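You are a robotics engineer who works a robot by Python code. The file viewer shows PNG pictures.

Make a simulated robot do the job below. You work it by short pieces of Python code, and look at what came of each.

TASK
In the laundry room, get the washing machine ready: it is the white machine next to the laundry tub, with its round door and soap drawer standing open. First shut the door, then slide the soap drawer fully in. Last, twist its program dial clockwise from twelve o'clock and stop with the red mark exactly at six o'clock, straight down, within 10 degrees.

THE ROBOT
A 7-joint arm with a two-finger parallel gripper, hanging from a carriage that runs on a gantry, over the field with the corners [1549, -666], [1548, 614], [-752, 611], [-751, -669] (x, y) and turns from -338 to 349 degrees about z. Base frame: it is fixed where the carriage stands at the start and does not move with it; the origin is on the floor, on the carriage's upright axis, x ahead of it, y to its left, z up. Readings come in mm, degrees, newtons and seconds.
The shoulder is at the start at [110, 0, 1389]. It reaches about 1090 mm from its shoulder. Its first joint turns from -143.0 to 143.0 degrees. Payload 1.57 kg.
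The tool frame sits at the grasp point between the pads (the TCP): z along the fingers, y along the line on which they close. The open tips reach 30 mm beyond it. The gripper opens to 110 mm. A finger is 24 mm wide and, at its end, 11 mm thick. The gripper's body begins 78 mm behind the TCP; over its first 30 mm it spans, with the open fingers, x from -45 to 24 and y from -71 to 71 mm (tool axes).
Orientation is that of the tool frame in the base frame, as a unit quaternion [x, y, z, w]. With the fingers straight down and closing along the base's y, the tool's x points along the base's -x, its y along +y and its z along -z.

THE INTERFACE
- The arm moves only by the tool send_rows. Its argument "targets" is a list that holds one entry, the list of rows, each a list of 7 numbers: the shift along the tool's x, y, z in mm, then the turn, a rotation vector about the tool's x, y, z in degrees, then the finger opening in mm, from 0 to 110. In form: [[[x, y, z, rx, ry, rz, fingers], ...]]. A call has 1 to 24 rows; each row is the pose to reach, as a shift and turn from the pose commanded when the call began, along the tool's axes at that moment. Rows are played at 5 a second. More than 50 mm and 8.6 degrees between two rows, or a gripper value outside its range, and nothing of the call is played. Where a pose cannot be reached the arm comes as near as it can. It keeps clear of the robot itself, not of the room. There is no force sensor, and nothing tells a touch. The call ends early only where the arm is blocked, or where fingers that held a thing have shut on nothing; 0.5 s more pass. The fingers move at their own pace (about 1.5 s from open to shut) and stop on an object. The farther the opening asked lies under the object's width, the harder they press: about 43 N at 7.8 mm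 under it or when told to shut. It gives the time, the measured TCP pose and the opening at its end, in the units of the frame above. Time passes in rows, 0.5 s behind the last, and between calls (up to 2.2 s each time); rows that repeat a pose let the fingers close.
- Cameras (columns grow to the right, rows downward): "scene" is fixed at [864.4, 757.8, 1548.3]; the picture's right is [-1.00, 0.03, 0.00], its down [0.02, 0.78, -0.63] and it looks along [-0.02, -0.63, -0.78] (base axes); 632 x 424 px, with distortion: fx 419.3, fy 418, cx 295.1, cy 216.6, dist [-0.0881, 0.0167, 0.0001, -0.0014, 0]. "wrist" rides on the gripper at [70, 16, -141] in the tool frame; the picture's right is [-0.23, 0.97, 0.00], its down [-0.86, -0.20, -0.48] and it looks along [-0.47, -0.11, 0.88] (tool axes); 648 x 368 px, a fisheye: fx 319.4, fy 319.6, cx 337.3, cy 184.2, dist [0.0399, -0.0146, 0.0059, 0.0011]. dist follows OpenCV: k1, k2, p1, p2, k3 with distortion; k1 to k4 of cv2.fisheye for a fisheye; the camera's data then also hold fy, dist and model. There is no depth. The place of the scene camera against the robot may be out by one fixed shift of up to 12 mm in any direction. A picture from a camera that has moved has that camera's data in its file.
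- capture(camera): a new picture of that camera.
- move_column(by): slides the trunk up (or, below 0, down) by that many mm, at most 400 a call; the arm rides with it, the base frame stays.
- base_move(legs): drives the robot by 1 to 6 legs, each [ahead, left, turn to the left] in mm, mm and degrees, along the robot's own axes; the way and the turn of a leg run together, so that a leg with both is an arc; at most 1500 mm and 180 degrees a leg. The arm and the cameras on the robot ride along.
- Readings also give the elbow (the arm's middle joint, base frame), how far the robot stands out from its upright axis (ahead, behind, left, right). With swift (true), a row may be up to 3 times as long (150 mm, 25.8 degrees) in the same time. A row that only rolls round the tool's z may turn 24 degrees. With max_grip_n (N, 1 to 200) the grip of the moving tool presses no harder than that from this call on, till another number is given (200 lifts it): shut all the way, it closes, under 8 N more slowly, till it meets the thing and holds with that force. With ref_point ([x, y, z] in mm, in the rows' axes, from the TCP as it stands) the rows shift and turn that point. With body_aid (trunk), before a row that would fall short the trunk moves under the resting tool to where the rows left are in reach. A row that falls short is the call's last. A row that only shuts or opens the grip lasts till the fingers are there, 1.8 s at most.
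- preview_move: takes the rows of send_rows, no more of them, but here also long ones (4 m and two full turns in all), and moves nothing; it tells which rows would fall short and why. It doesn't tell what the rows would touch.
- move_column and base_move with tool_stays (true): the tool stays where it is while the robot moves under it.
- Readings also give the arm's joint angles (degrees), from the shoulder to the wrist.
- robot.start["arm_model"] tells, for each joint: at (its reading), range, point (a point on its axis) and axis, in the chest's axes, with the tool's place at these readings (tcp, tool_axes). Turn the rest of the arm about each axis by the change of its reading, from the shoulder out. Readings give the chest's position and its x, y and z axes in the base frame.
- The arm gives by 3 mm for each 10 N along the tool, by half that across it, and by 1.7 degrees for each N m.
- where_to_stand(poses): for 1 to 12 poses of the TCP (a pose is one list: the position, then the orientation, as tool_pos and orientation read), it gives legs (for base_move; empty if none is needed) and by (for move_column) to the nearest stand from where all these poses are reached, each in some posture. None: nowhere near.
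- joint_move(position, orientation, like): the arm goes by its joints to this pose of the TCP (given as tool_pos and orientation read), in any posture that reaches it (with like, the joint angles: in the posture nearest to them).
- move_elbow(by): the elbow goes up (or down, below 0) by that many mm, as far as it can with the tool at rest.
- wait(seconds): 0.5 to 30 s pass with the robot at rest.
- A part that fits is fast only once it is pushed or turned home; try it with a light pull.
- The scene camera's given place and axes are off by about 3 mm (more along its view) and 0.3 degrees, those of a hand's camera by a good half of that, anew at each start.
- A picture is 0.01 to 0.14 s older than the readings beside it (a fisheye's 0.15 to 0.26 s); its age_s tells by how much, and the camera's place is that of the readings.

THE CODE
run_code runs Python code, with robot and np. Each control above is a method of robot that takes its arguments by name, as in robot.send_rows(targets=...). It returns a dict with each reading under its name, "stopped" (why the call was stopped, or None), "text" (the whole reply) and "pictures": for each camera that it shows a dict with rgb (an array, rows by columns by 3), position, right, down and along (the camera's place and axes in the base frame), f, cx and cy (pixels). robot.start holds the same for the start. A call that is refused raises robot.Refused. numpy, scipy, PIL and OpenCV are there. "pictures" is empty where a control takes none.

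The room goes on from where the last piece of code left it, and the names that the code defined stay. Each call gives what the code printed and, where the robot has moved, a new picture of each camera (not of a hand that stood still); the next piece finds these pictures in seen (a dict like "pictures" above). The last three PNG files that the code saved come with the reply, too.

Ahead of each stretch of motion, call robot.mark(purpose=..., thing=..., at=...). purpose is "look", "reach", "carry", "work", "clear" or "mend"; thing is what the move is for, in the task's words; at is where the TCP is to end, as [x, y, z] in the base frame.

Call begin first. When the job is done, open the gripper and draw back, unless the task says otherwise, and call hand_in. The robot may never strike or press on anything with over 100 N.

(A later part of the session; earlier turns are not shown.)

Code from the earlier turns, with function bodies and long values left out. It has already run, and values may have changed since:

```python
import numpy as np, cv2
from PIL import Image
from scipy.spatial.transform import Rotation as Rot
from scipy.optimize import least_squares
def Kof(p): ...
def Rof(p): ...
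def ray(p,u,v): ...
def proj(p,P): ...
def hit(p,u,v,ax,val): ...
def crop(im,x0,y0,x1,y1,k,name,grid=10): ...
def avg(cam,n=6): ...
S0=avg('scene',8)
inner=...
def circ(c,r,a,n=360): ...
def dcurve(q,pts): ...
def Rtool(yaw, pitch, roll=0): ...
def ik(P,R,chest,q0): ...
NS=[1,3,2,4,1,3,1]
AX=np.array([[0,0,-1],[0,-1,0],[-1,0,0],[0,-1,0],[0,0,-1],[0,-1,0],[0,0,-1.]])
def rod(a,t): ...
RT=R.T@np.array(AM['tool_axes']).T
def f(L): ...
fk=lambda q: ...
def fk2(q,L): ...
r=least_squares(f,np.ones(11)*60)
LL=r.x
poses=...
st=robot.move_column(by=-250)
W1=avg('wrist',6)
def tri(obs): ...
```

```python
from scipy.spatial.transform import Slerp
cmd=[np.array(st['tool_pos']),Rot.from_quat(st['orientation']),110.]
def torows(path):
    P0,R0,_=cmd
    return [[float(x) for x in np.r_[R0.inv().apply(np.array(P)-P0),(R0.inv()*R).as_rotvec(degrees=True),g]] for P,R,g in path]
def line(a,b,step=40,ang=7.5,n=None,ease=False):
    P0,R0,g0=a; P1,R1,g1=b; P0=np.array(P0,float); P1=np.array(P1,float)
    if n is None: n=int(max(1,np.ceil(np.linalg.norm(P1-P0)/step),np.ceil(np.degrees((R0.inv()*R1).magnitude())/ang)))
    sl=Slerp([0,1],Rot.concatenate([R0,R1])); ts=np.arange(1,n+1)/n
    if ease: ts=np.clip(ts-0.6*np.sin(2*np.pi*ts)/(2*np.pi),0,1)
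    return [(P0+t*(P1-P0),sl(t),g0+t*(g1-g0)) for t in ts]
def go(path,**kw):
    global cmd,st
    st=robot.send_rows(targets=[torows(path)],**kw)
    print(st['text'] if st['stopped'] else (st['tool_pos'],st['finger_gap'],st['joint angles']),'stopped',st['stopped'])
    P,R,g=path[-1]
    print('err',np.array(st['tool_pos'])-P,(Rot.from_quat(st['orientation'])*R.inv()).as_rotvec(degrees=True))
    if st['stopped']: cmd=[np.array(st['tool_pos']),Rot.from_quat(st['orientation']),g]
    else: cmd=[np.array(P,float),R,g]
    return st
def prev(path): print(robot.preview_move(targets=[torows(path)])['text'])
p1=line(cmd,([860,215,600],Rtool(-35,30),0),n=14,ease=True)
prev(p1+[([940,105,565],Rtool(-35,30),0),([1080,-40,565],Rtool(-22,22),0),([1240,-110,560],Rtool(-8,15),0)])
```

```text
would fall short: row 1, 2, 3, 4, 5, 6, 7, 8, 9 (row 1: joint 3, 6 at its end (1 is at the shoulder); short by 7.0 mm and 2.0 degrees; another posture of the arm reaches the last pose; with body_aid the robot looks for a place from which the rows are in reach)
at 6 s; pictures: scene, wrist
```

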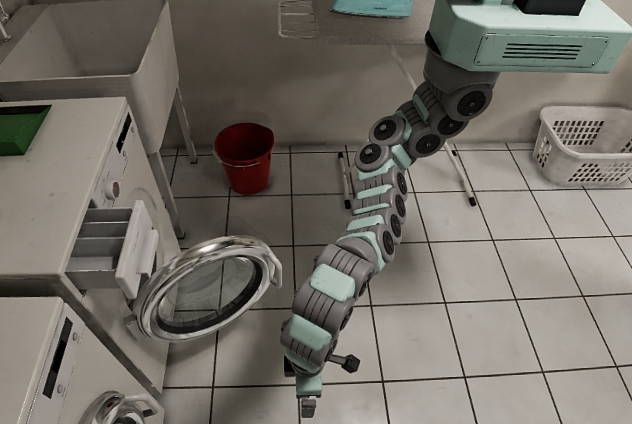

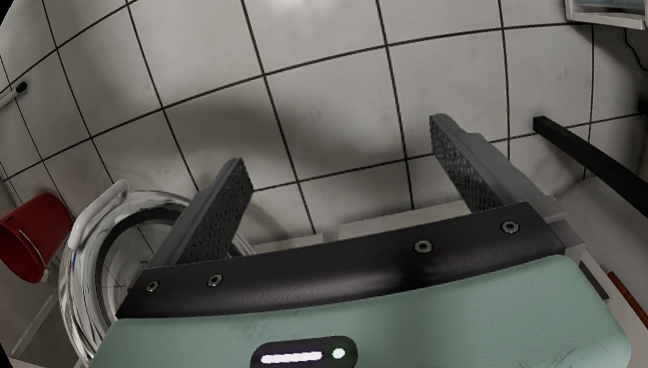

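```python
CH=np.array([379.5,0.3,1054.3]); q0=np.array(st['joint angles'])
for P,R in [([880,205,600],Rtool(-25,28)),([890,200,600],Rtool(-20,25))]:
    q1,e=ik(np.array(P),R,CH,np.array([-30,5,-12,28,-70,-30,46.])); print(q1,e)
    n=15; ts=np.arange(1,n+1)/n; ts=ts-0.5*np.sin(2*np.pi*ts)/(2*np.pi)
    p1=[]
    for t in ts:
        p,Rm,_=fk(q0+t*(q1-q0)); p1.append((p+CH,Rot.from_matrix(Rm),max(0,110*(1-t))))
    print(np.array([p for p,_,_ in p1]))
    prev(p1+[([940,105,565],R,0),([1080,-40,565],Rtool(-17,20),0),([1240,-110,560],Rtool(-8,15),0)])
```

```text
[-60.9   0.6 -12.9  29.3 -86.7 -29.5  59.3] 0.003198362239422395
[[828.5 487.9 647.2]
 [831.6 489.5 637.6]
 [835.3 489.1 624.6]
 [839.5 484.4 607.1]
 [844.  472.8 585. ]
 [848.4 451.8 560.3]
 [852.8 420.5 537.4]
 [857.4 381.5 521.3]
 [862.5 339.7 515.9]
 [867.7 300.7 521.4]
 [872.3 268.5 534.8]
 [875.8 244.2 551.8]
 [878.1 226.9 569. ]
 [879.4 214.5 584.9]
 [880.  205.  600. ]]
every row is in reach
[-59.9  -0.9 -12.4  29.9 -84.8 -27.1  58. ] 0.0033072739426161387
[[828.8 488.6 646.7]
 [832.3 491.  636.4]
 [836.6 491.2 622.4]
 [841.6 486.9 603.4]
 [847.2 475.1 579.4]
 [852.9 452.9 552.7]
 [858.5 419.7 527.8]
 [864.3 378.2 510.7]
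 [870.6 333.9 505.4]
 [876.8 293.3 512.1]
 [882.1 260.5 527.5]
 [886.  236.5 546.7]
 [888.4 219.9 565.8]
 [889.6 208.5 583.4]
 [890.  200.  600. ]]
every row is in reach
at 6 s; pictures: scene, wrist
```

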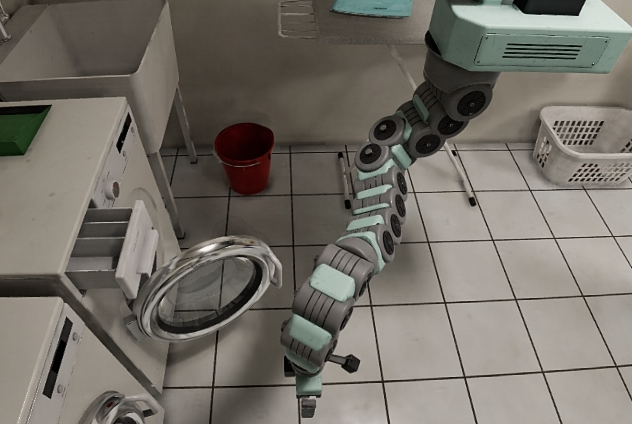

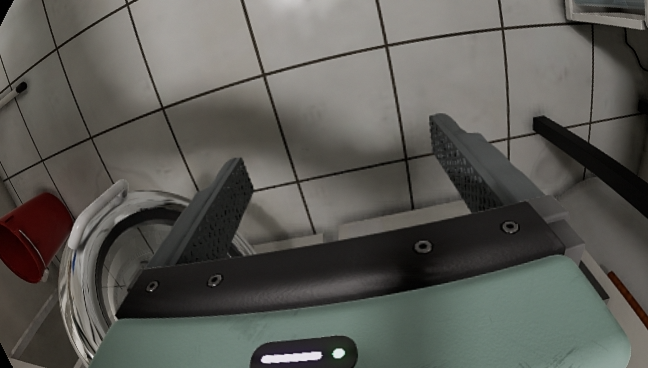

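```python
P,R=[880,205,575],Rtool(-25,28)
q1,e=ik(np.array(P),R,CH,np.array([-30,5,-12,28,-70,-30,46.]))
p1=[]
for t in ts:
    p,Rm,_=fk(q0+t*(q1-q0)); p1.append((p+CH,Rot.from_matrix(Rm),float(np.clip(110*(1-1.2*t),0,110))))
txt=robot.preview_move(targets=[torows(p1)])['text']; print(txt)
if 'every row' in txt:
    robot.mark(purpose='reach',thing='washing machine door',at=P)
    go(p1)
    W2=avg('wrist',6); S2=avg('scene',6)
    crop(W2['rgb']*1.2,0,0,648,368,2,'a.png',grid=20)
```

```text
every row is in reach
([881.4, 205.3, 575.0], 0.0, [-56.5, 0.3, -15.5, 28.0, -89.6, -27.6, 63.0]) stopped None
err [1.4 0.3 0. ] [ 0.1  0.2 -0.3]
at 10 s; pictures: scene, wrist, a.png
```

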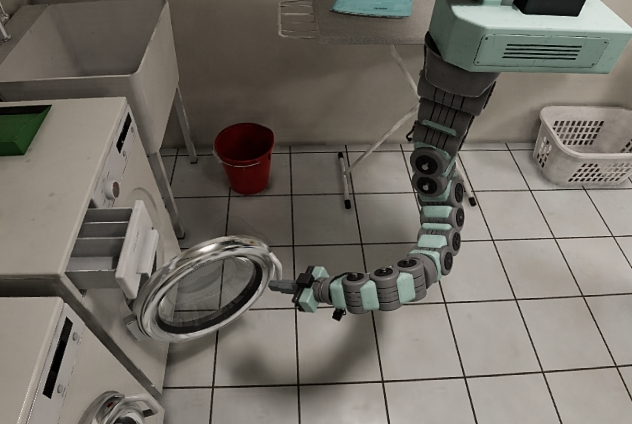

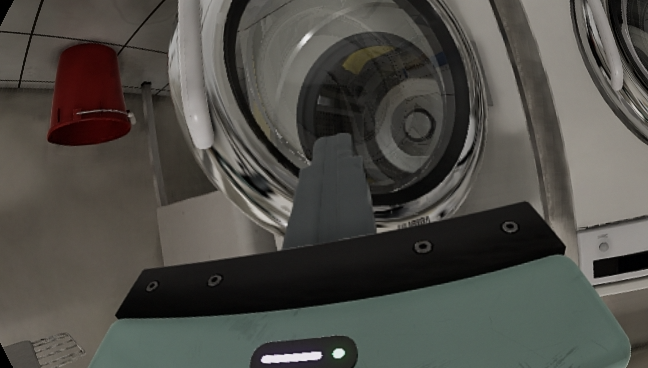

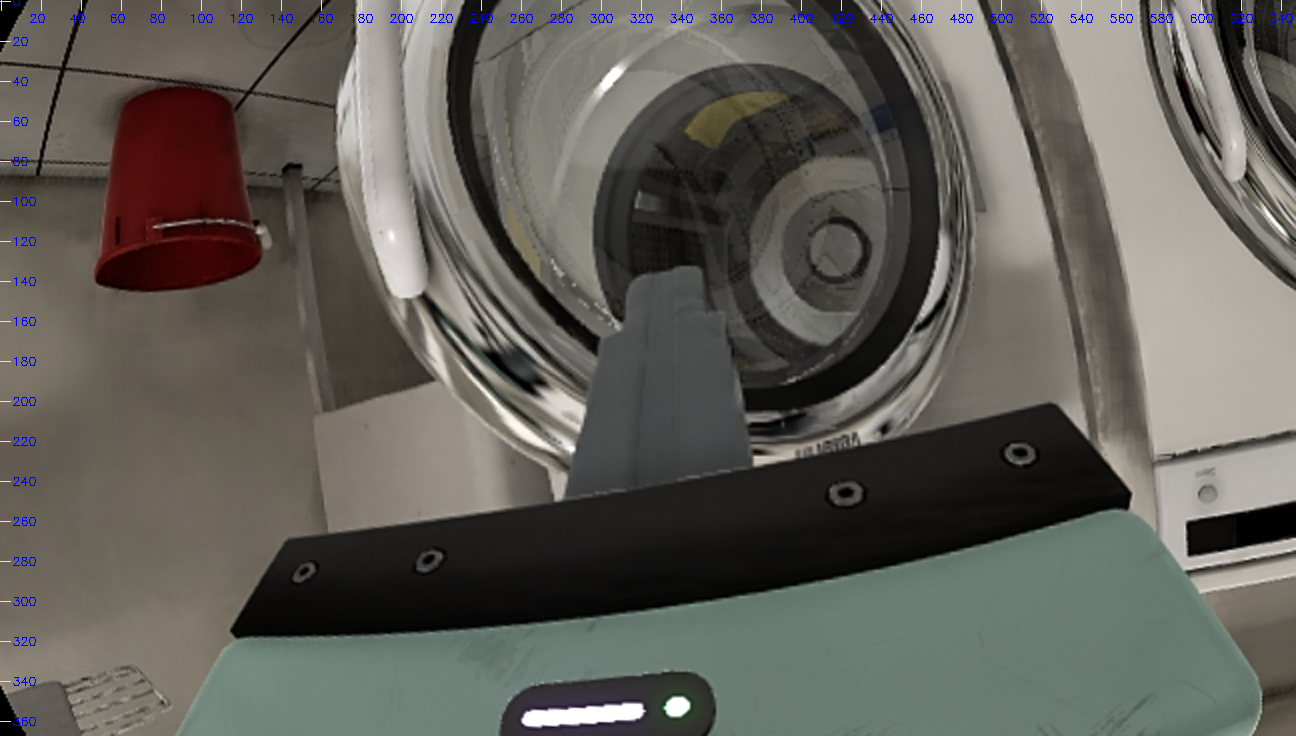

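```python
in2=np.array([(228,10),(224,40),(227,70),(236,100),(255,130),(280,155),(300,169),(380,204),(410,200),(440,180),(460,150),(468,115),(466,80),(455,45),(440,20),(425,2)])
in1=np.array([(160,207),(140,210),(122,220),(108,236),(99,255),(95,280),(97,300),(103,318),(108,327),(233,242),(243,254)])
def shifted(p,d):
    q=dict(p); q['position']=p['position']+d; return q
def f(x):
    C=circ(x[:3],x[3],x[4],4000)
    return np.r_[dcurve(proj(shifted(S0,x[5:8]),C),inner),dcurve(proj(W1,C),in1),dcurve(proj(W2,C),in2),x[5:8]/6]
r=least_squares(f,[1095,160,440,168,1.02,1,1,1],x_scale=[10,10,10,10,.05,5,5,5],diff_step=1e-3); print(r.x,np.degrees(r.x[4]),r.fun)
DC=r.x[:3]; DR=r.x[3]; DA=r.x[4]; SH=r.x[5:8]
Ss=shifted(S0,SH)
print('handle top',tri([(Ss,278.5,266),(W1,79,226),(W2,197,122)]))
print('bottom corner',tri([(Ss,160.5,396),(W1,322.5,232.5)]))
print('tip',proj(S2,cmd[0]+cmd[1].apply([0,0,30])),proj(shifted(S2,SH),cmd[0]+cmd[1].apply([0,0,30])),proj(W2,[cmd[0]+cmd[1].apply(v) for v in ([12,0,30],[12,11,30],[12,-11,30])]))
crop(W2['rgb']*1.4,430,0,648,300,5,'a.png')
crop(S2['rgb']*1.2,230,230,360,330,9,'b.png')
```

```text
[1087.6  160.6  439.   171.4    1.    -8.5    3.9    5.8] 60.13534501137146 [ 0.2  0.7  0.1  0.7  0.5  1.1  1.6  1.8  0.9  0.7  0.2  1.3  0.   1.2  1.4  1.1  0.1  1.   0.4  0.7  1.5  0.8  0.7  1.6  1.8  1.3  1.5  1.3  0.8  0.6  0.9
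  1.8  0.1  2.6  4.9  1.2  2.   0.4  0.1  0.1  0.3  0.1  1.2  2.4 -1.4  0.7  1. ]
handle top (array([884.7, 100.7, 513.3]), array([3.9, 1.8, 5. ]))
bottom corner (array([1329.2,  322.2,    0.6]), array([3.4, 3.4]))
tip [[274.6 284.8]] [[271.6 284.7]] [[332.6 132.8]
 [351.7 128.6]
 [313.7 137.1]]
at 10 s; pictures: a.png, b.png
```

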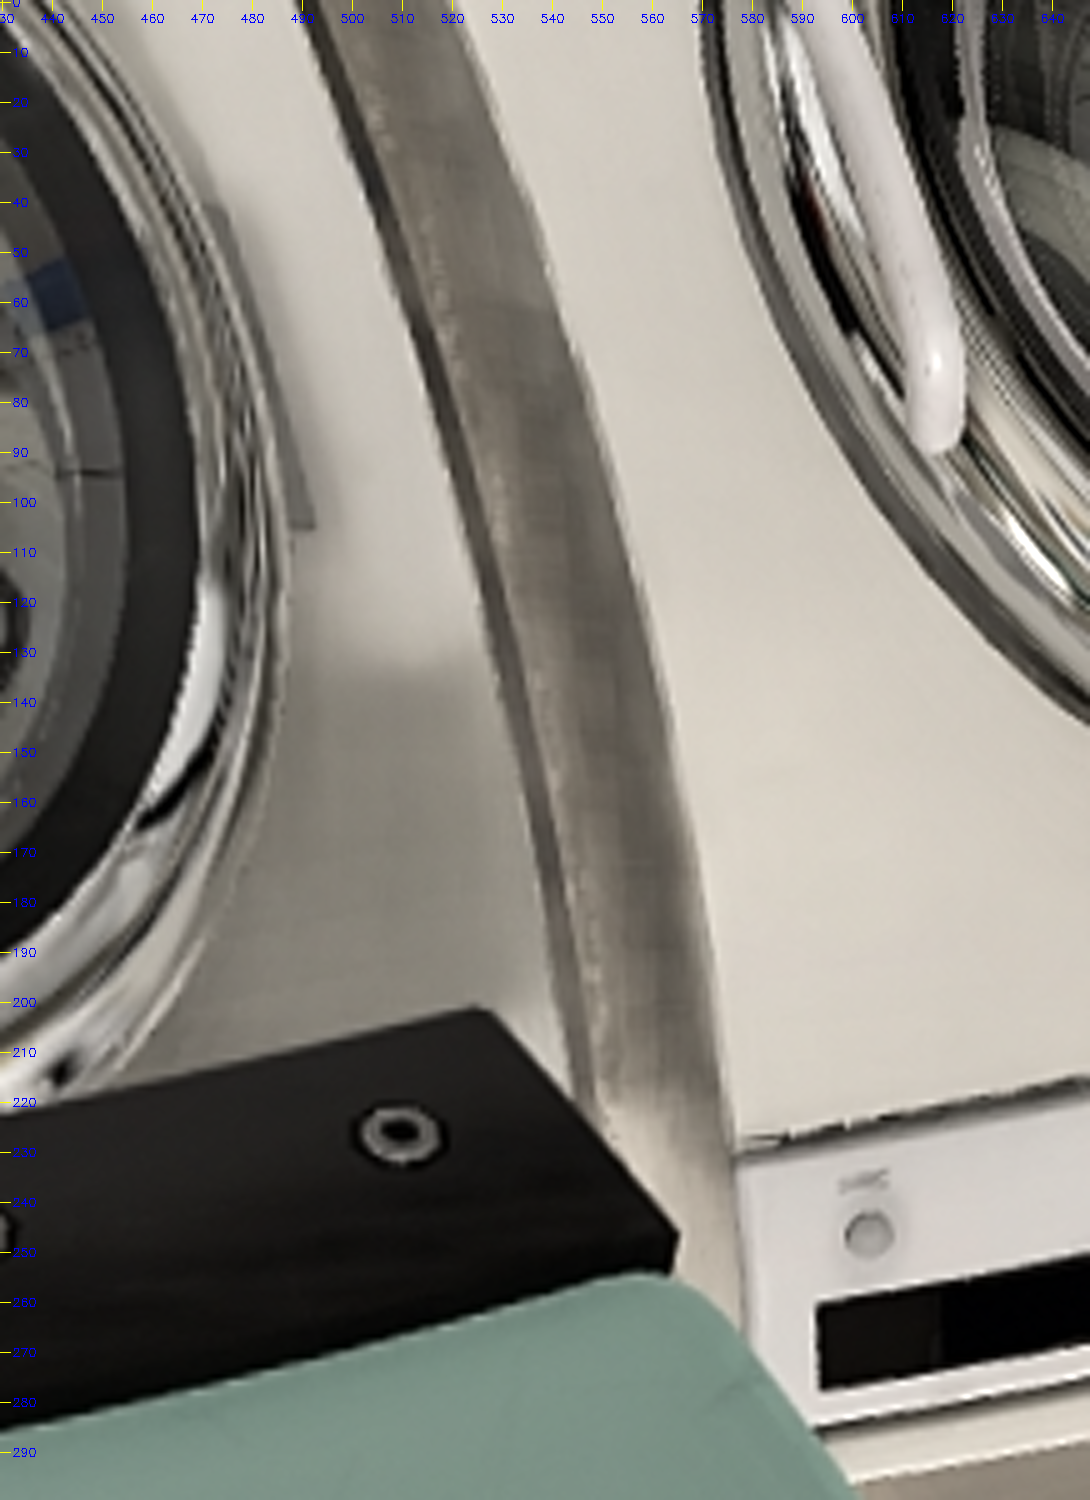

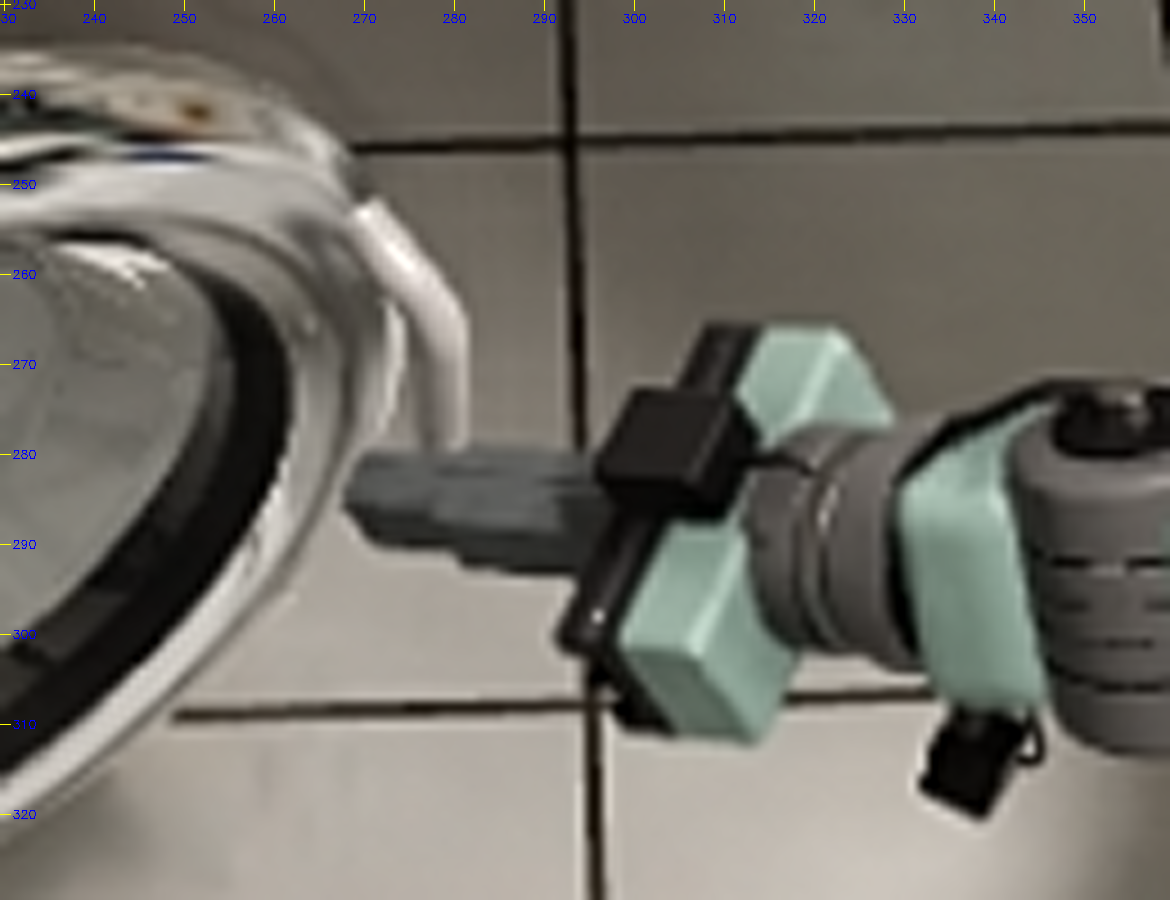

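```python
print('hinge block',tri([(Ss,125.5,325),(W2,492.5,105)]),tri([(Ss,137.5,340.5),(W2,474,41)]))
def az_inter(obs):
    A=[];b=[]
    for p,u,v in obs:
        d=ray(p,u,v)[:2]; d/=np.linalg.norm(d); n=np.array([-d[1],d[0]]); A.append(n); b.append(n@p['position'][:2])
    x=np.linalg.lstsq(np.array(A),np.array(b),rcond=None)[0]; return x,np.array(A)@x-b
print('corner edge',az_inter([(W2,490,2),(W2,520,100),(W2,544,210),(Ss,160.5,395.5),(Ss,82,303),(Ss,120,347)]))
def overlay(p,curves,box,k,name,gain=1.2):
    x0,y0,x1,y1=box; c=crop(p['rgb']*gain,x0,y0,x1,y1,k,None,grid=20 if k<4 else 10)
    cols=[(255,0,0),(0,255,0),(0,120,255),(255,0,255),(255,255,0)]
    for i,C in enumerate(curves):
        for u,v in proj(p,C): cv2.circle(c,(int((u-x0+.5)*k),int((v-y0+.5)*k)),2 if len(C)>5 else 5,cols[i%5],-1)
    Image.fromarray(c).save(name)
u=np.array([-np.sin(DA),-np.cos(DA),0]); nn=np.array([-np.cos(DA),np.sin(DA),0])
cp=DC+197*(np.cos(np.radians(38))*u+np.sin(np.radians(38))*np.array([0,0,1]))+5*nn; print(cp)
cs=[circ(DC,DR,DA,90),circ(DC+5*nn,200,DA,90),circ(DC-15*nn,225,DA,90),[cp]]
overlay(W2,cs,(140,0,520,260),3,'a.png'); overlay(Ss,cs,(110,205,300,355),6,'b.png',1)
```

```text
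hinge block (array([1303.7,  274.4,  499.4]), array([1.6, 1.6])) (array([1306.2,  272.6,  382.8]), array([0.3, 0.3]))
corner edge (array([1323.2,  324. ]), array([-0.4,  2.3, -1.8, -3.6,  1.6,  1.9]))
[950.5  87.6 560.3]
at 10 s; pictures: a.png, b.png
```

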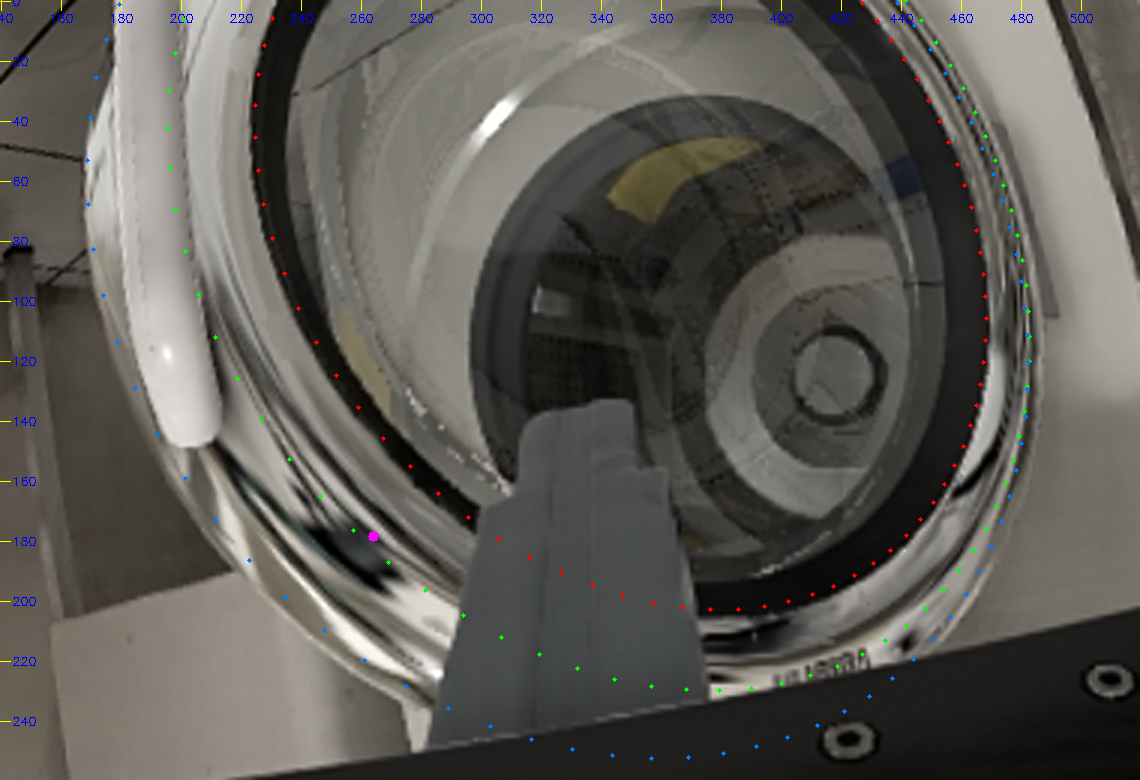

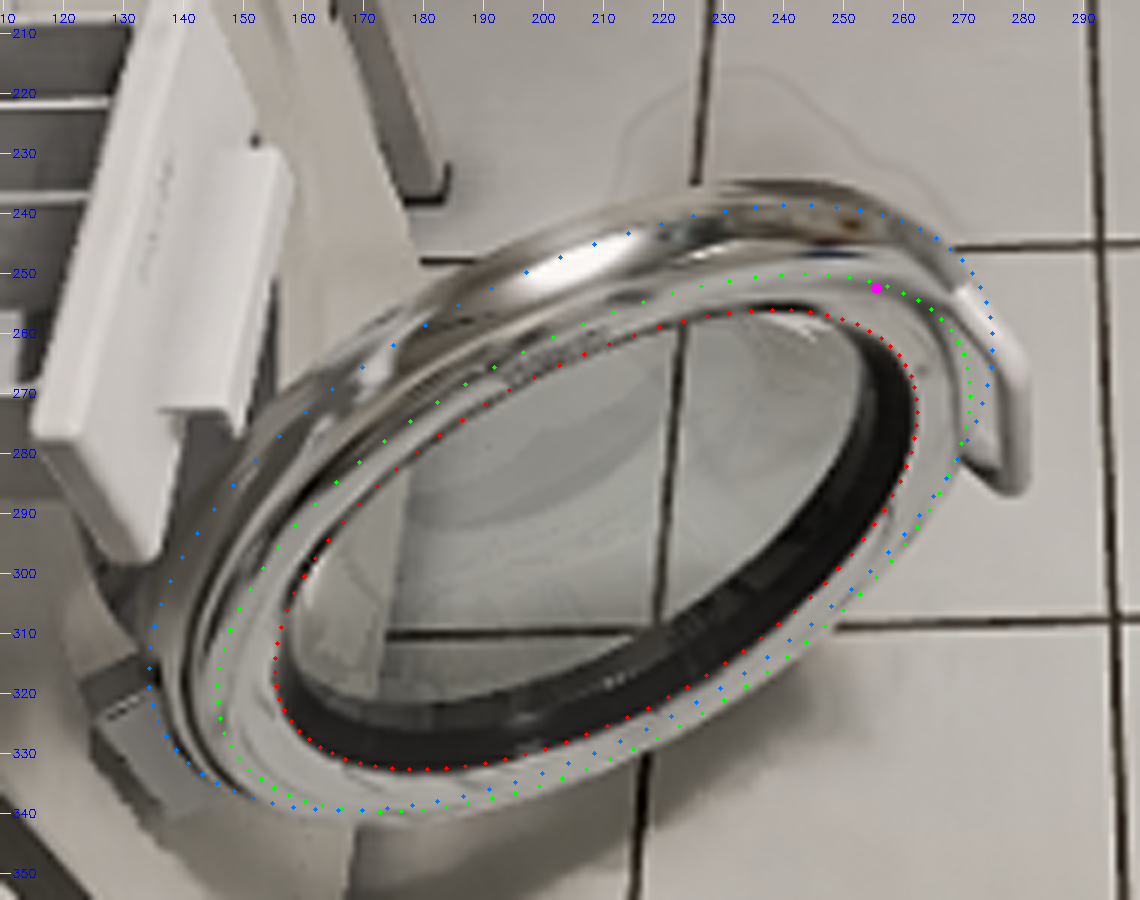

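```python
H=np.array([1301,260,0.])
tip0=DC+191*(np.cos(np.radians(38))*u+np.sin(np.radians(38))*np.array([0,0,1]))+12*nn
def doorpose(a,off=0):
    Rz=Rot.from_euler('z',60-a,degrees=True); t=a/60
    R=Rtool(-5-25*t,12+13*t)
    tip=H+Rz.apply(tip0+off*nn-H)
    return (tip-R.apply([0,0,30]),R,0.)
pa=line(cmd,doorpose(60,14),step=30)
pb=[doorpose(a) for a in (60.3,58.3,55.5,52,48,44,40,36,32,28,24,20,16.5,13.5,11.3,10)]
print(len(pa),np.array([p for p,_,_ in pa+pb]),doorpose(0)[0])
txt=robot.preview_move(targets=[torows(pa+pb+[doorpose(-2)])])['text']; print(txt)
if 'every row' in txt:
    robot.mark(purpose='work',thing='washing machine door',at=[float(x) for x in pb[-1][0]])
    go(pa+pb)
    W3=avg('wrist',6); S3=avg('scene',6)
    crop(W3['rgb']*1.2,0,0,648,368,2,'a.png',grid=20)
    crop(S3['rgb']*1.2,90,150,260,350,6,'b.png')
```

```text
4 [[ 890.1  184.2  573.6]
 [ 900.3  163.4  572.1]
 [ 910.4  142.6  570.7]
 [ 920.5  121.8  569.3]
 [ 926.7  111.5  569.3]
 [ 932.3   99.1  569.1]
 [ 940.8   82.   568.8]
 [ 952.7   61.3  568.4]
 [ 967.7   38.6  568. ]
 [ 984.2   17.   567.6]
 [1002.2   -3.4  567.2]
 [1021.5  -22.5  566.8]
 [1042.1  -40.1  566.3]
 [1063.8  -56.3  565.9]
 [1086.6  -70.9  565.5]
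 [1110.3  -83.9  565. ]
 [1131.7  -93.9  564.6]
 [1150.6 -101.3  564.3]
 [1164.6 -106.2  564.1]
 [1172.9 -108.8  563.9]] [1238.8 -122.5  562.8]
every row is in reach
([1175.0, -108.5, 563.3], 0.0, [-5.8, 4.2, 10.5, 19.5, -14.2, -6.3, 36.1]) stopped None
err [ 2.1  0.3 -0.6] [ 0.2  0.1 -0.3]
at 14 s; pictures: scene, wrist, a.png, b.png
```

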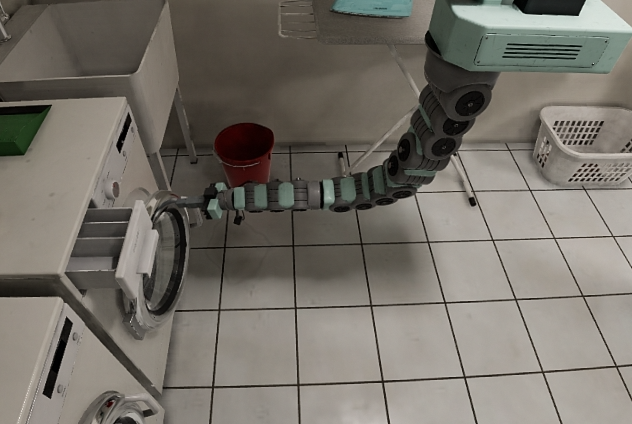

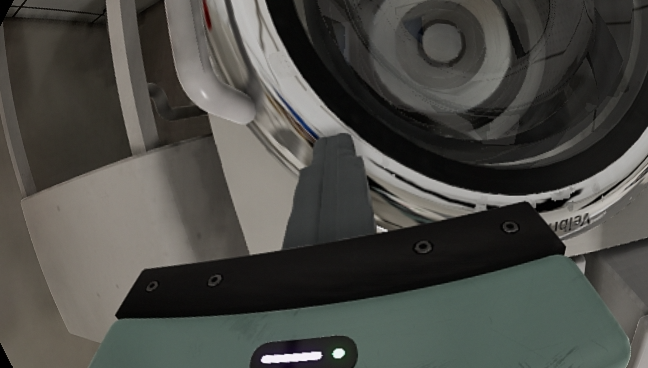

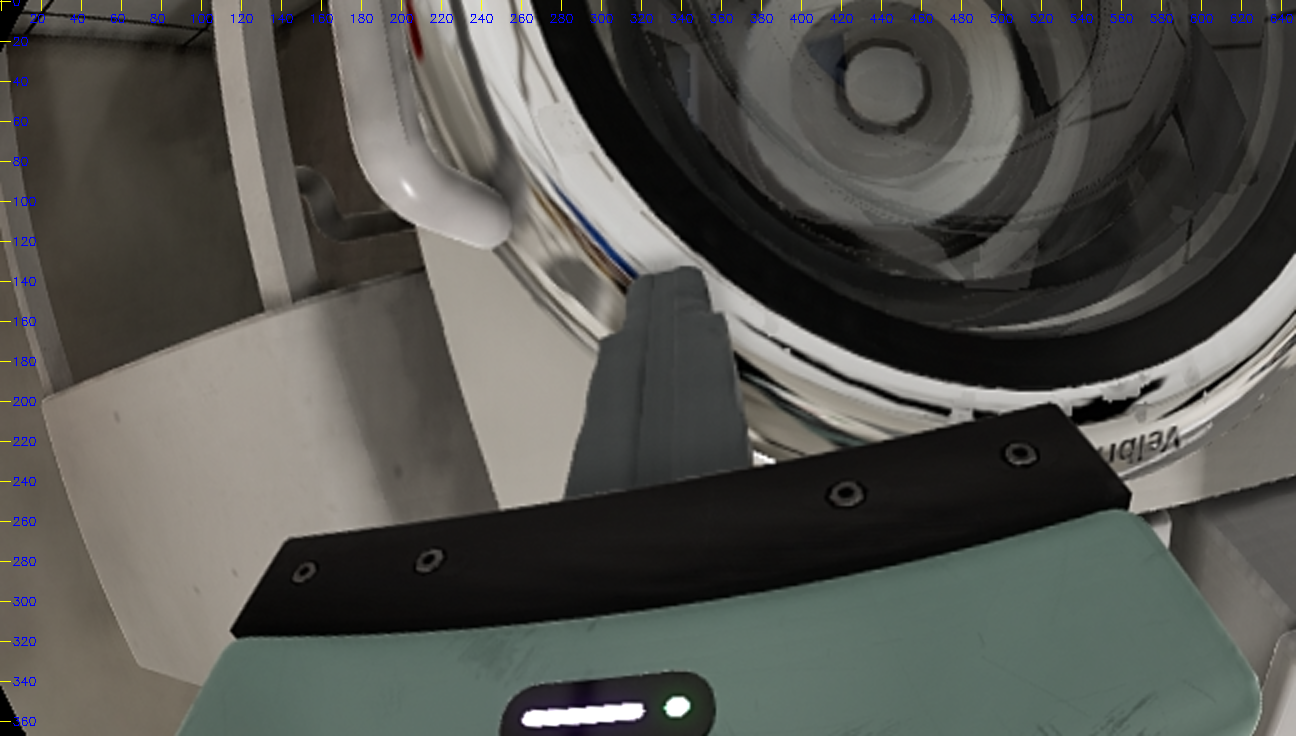

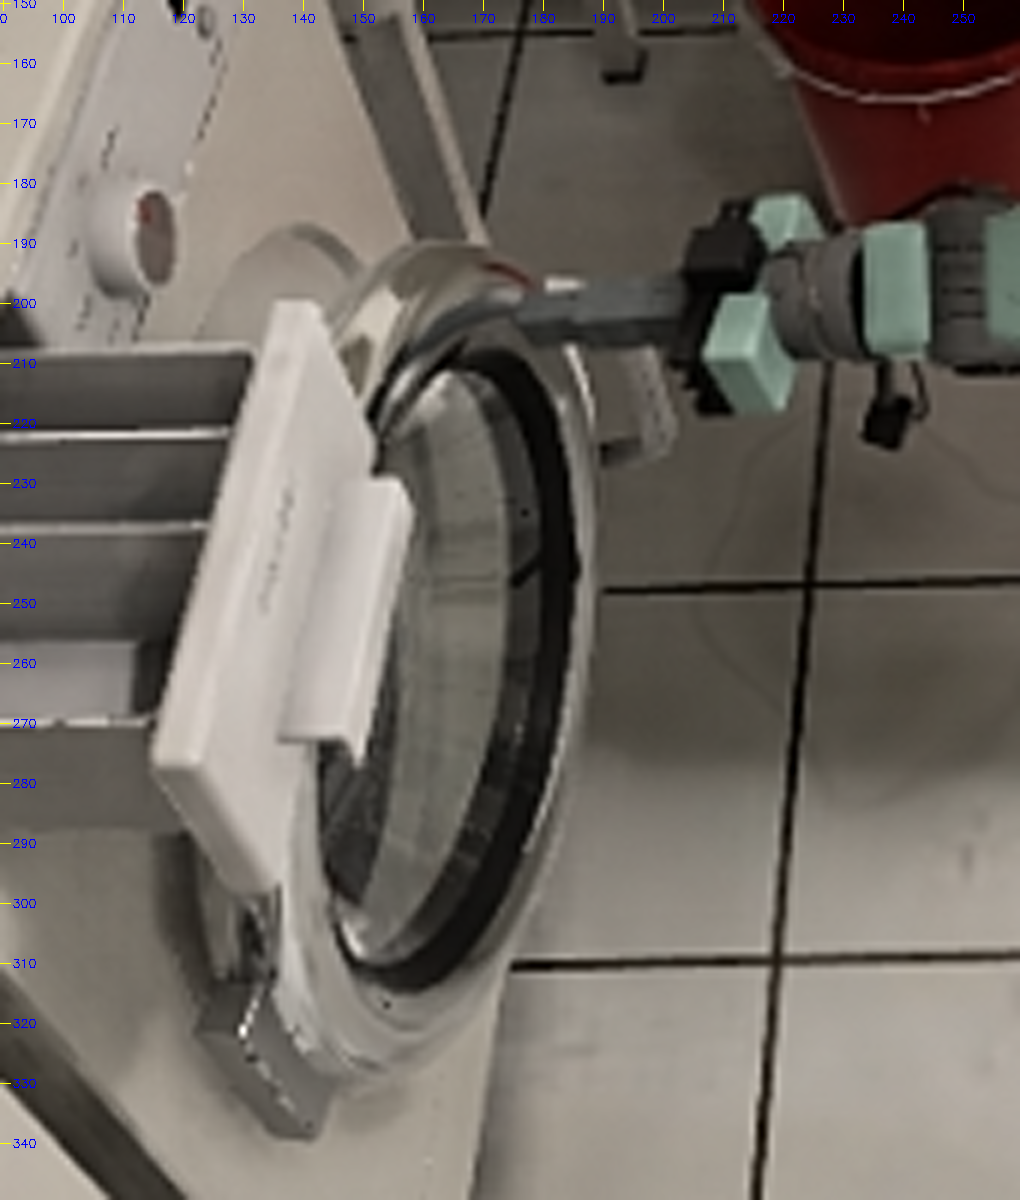

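```python
from scipy.ndimage import map_coordinates, gaussian_filter
def snap(p,pts,ctr,w=5,sign=1):
    g=gaussian_filter(p['rgb'].mean(2),0.6); out=[]
    pts=np.array(pts,float)
    for i,q in enumerate(pts):
        t=pts[min(i+1,len(pts)-1)]-pts[max(i-1,0)]; n=np.array([-t[1],t[0]]); n/=np.linalg.norm(n)
        if n@(q-ctr)<0: n=-n
        s=np.linspace(-w,w,8*w+1); v=map_coordinates(g,[q[1]+s*n[1],q[0]+s*n[0]],order=3,mode='nearest')
        out.append(q+n*s[np.argmax(sign*np.gradient(v))])
    return np.array(out)
in3=snap(W3,[(263,4),(280,48),(300,78),(330,109),(360,135),(400,162),(440,181),(480,192),(520,195),(600,172),(630,148),(644,133)],np.array([460,40]))
in3s=snap(S3,[(158,214),(163,209.5),(170,208),(177,212),(182,221),(185,235),(185,250),(183,270),(178,290),(170,305),(163,312),(156,314.5),(150,312),(146,305),(143,292),(142.5,280)],np.array([163,260]),2)
in2r=snap(W2,in2,np.array([340,70]),4); in1r=snap(W1,in1[:9],np.array([170,290]),2); in0r=snap(S0,inner,np.array([208,295]),2)
def cres(p,pts,c,r,a):
    # pixel-like distance of rays to the circle
    C=circ(c,r,a,721); q=proj(p,C); A=q[:-1]; B=q[1:]; d=B-A
    t=np.clip(((pts[:,None]-A)*d).sum(2)/(d*d).sum(1),0,1); e=pts[:,None]-(A+t[...,None]*d); D=np.linalg.norm(e,axis=2); j=D.argmin(1); i=np.arange(len(pts))
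    return D[i,j]*np.sign(d[j,0]*e[i,j,1]-d[j,1]*e[i,j,0])
def f(x):
    c3=[x[8],x[9],x[2]]
    return np.r_[cres(shifted(S0,x[5:8]),in0r,x[:3],x[3],x[4])*2,cres(W1,in1r,x[:3],x[3],x[4]),cres(W2,in2r,x[:3],x[3],x[4]),cres(W3,in3,c3,x[3],x[10]),cres(shifted(S0,x[5:8]),in3s,c3,x[3],x[10])*2,x[5:8]/6]
r=least_squares(f,[1088,160,440,171,1.04,-8,3,3,1240,35,.17],x_scale=[10,10,10,10,.05,5,5,5,10,10,.05],loss='soft_l1'); x=r.x; print(x,np.degrees(x[[4,10]]),r.fun)
da=x[4]-x[10]; R2=np.array([[np.cos(da),-np.sin(da)],[np.sin(da),np.cos(da)]])
h=np.linalg.solve(np.eye(2)-R2,x[8:10]-R2@x[:2]); print('hinge',h)
n3=np.array([-np.cos(x[10]),np.sin(x[10]),0]); tipm=np.array(st['tool_pos'])+cmd[1].apply([0,0,30]); print('tip off plane',(tipm-[x[8],x[9],0])@n3)
print('tip when shut',np.r_[h,0]+Rot.from_euler('z',x[10]).apply(tipm-np.r_[h,0]),tipm)
X3=x.copy(); H3=h
Ss=shifted(S0,x[5:8])
print('far edge',az_inter([(W3,208,116),(W3,225,180),(W3,248,252),(Ss,128.5,104),(Ss,146.5,155),(Ss,179.5,248)]))
```

```text
[1086.1  161.4  441.   172.5    1.1  -11.3    0.5    1.8 1240.4   29.4    0.2] [60.2  8.9] [ -2.4  -1.9  -0.6   0.3  -0.1   1.4   0.3  -0.   -0.3  -0.9  -0.8   2.7   1.3   0.5  -0.5  -0.4   0.4   0.5   1.5  -1.1  -1.3  -0.8  -0.4  -0.4  -0.3   0.2
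  -0.7   0.4   0.7   0.4   0.7  -1.1 -10.7   0.4  -0.    0.   -0.   -0.3   0.2   0.3  -0.2  -0.2   0.6  -0.4   0.3   0.5  -0.1  -0.   -0.2  -0.1   0.8   0.2
   0.1   0.2   3.    1.1  -2.3  -0.7  -0.3   0.2   0.6   0.5  -0.2   0.2   0.6  -0.6   3.2   1.1  -0.1  -0.8  -1.9   0.1   0.3]
hinge [1300.5  255.8]
tip off plane 14.319417681529913
tip when shut [1261.7 -123.6  556. ] [1203.7 -113.1  556. ]
far edge (array([1319.6, -278.9]), array([-0.7,  0.1,  0.6,  2.1,  1.3, -3.5]))
at 14 s; pictures: none, as the robot has not moved
```

```python
pb=[doorpose(a) for a in (8.7,6.8,5,3.5,2.3,1.3,0.6,0,-0.3)]
robot.mark(purpose='work',thing='washing machine door',at=[float(x) for x in pb[-1][0]])
go(pb)
W4=avg('wrist',6); S4=avg('scene',6)
crop(W4['rgb']*1.2,0,0,648,368,2,'a.png',grid=20)
crop(S4['rgb']*1.2,90,150,260,350,6,'b.png')
def doorc(a):
    c=np.array([X3[8],X3[9],X3[2]]); h=np.r_[H3,0]
    return h+Rot.from_euler('z',X3[10]-a).apply(c-h)
def doorangle(p,pts):
    r=least_squares(lambda a: cres(p,pts,doorc(a[0]),X3[3],a[0]),[0.01],loss='soft_l1'); return np.degrees(r.x[0]),r.fun
print(doorangle(W4,snap(W4,in3,np.array([460,40]),10)))
```

```text
([1239.5, -122.4, 561.2], 0.0, [-24.4, 8.5, 20.4, 9.8, -0.8, 1.2, 38.0]) stopped None
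err [-1.3  0.3 -1.6] [0.1 0.2 0.1]
(np.float64(-1.3541525421540284), array([ -0.4,  -0. ,  -0.1,   0.5,   1. ,   1.7,   2.6,   3.4,   2.6, -18. , -21.4, -25. ]))
at 16 s; pictures: scene, wrist, a.png, b.png
```

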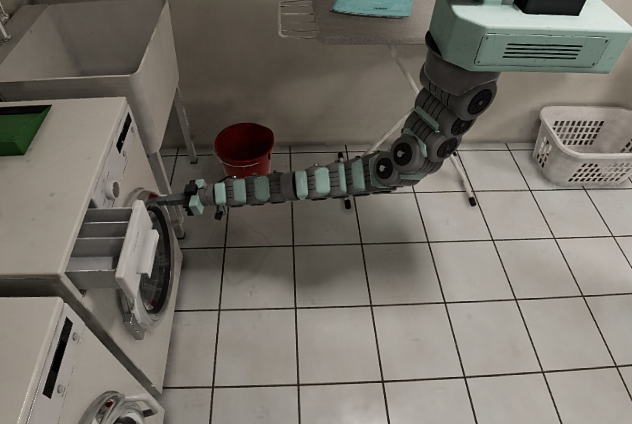

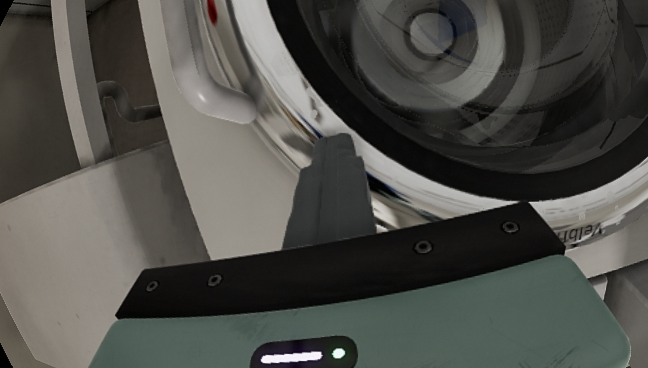

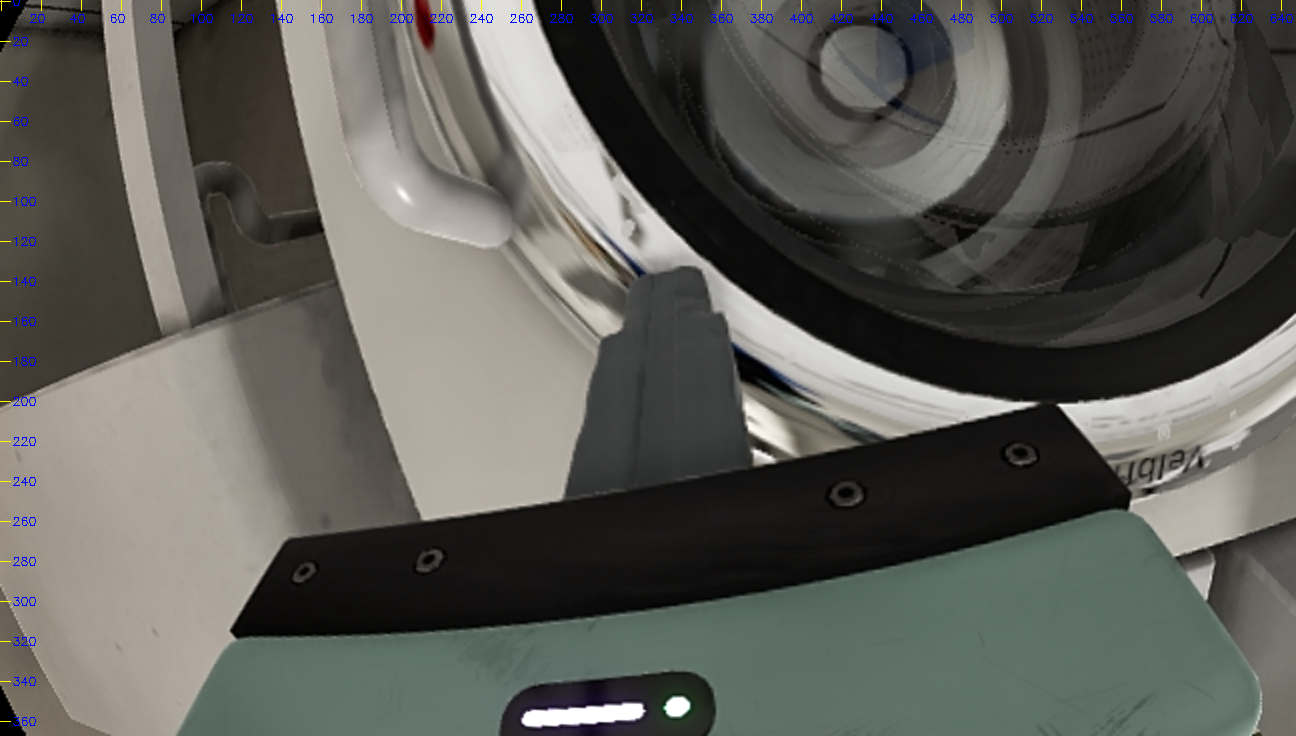

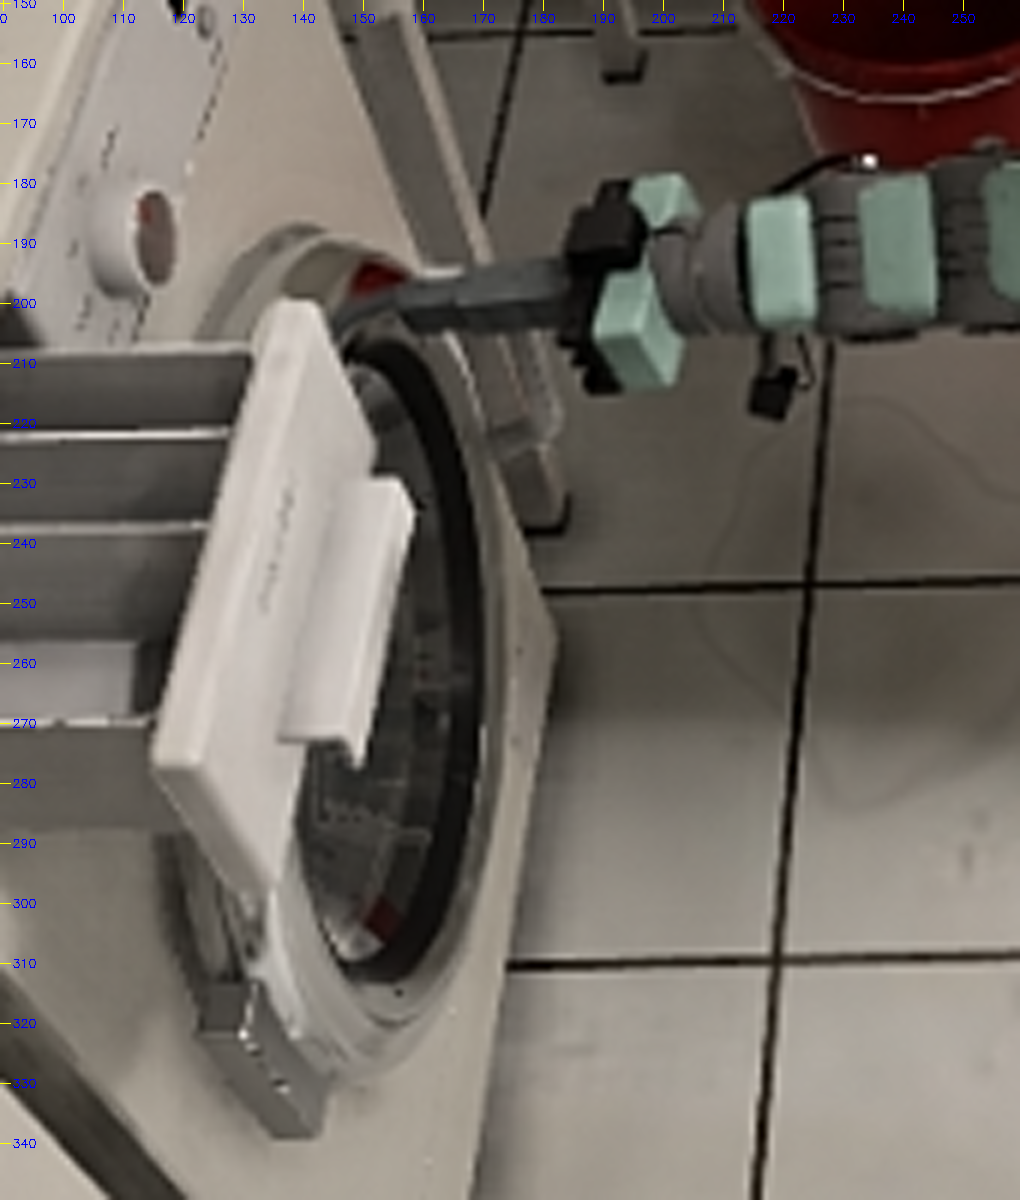

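```python
in4=[(263,4),(281,48),(300,78),(330,109),(360,135),(400,162),(440,183),(480,195),(540,200),(570,196),(600,187),(625,173),(644,158)]
in4=snap(W4,in4,np.array([460,40]),5); print('before',doorangle(W4,in4))
print('bottom edge',hit(Ss,160.5,396,2,10),hit(Ss,182.5,255,2,10))
pb=[doorpose(a) for a in (-0.7,-1.05,-1.35)]
robot.mark(purpose='work',thing='washing machine door',at=[float(x) for x in pb[-1][0]])
go(pb)
W5=avg('wrist',6); S5=avg('scene',6)
in5=snap(W5,in4,np.array([460,40]),8); print(doorangle(W5,in5))
Image.fromarray(np.hstack([crop(S['rgb']*1.3,110,170,200,345,7,None) for S in (S4,S5)])).save('b.png')
```

```text
before (np.float64(0.18834148102337733), array([-4.1, -2.9, -2.4, -1.5, -0.9, -0.5, -0.1,  0.5,  0.3,  0.7,  0.7,  0.8,  0.6]))
bottom edge [1321.5  326.    10. ] [1323.  -281.5   10. ]
([1239.9, -122.8, 560.9], 0.0, [-27.6, 8.8, 21.7, 8.4, -1.2, 2.5, 40.2]) stopped None
err [-7.9  0.6 -1.8] [ 0.2 -0.2  0.3]
(np.float64(0.2959290732568499), array([-3.2, -2.1, -1.6, -1. , -0.3,  0.2,  0.7,  0.9, -0.1,  0.5,  0.1,  0.4,  0.4]))
at 17 s; pictures: scene, wrist, b.png
```

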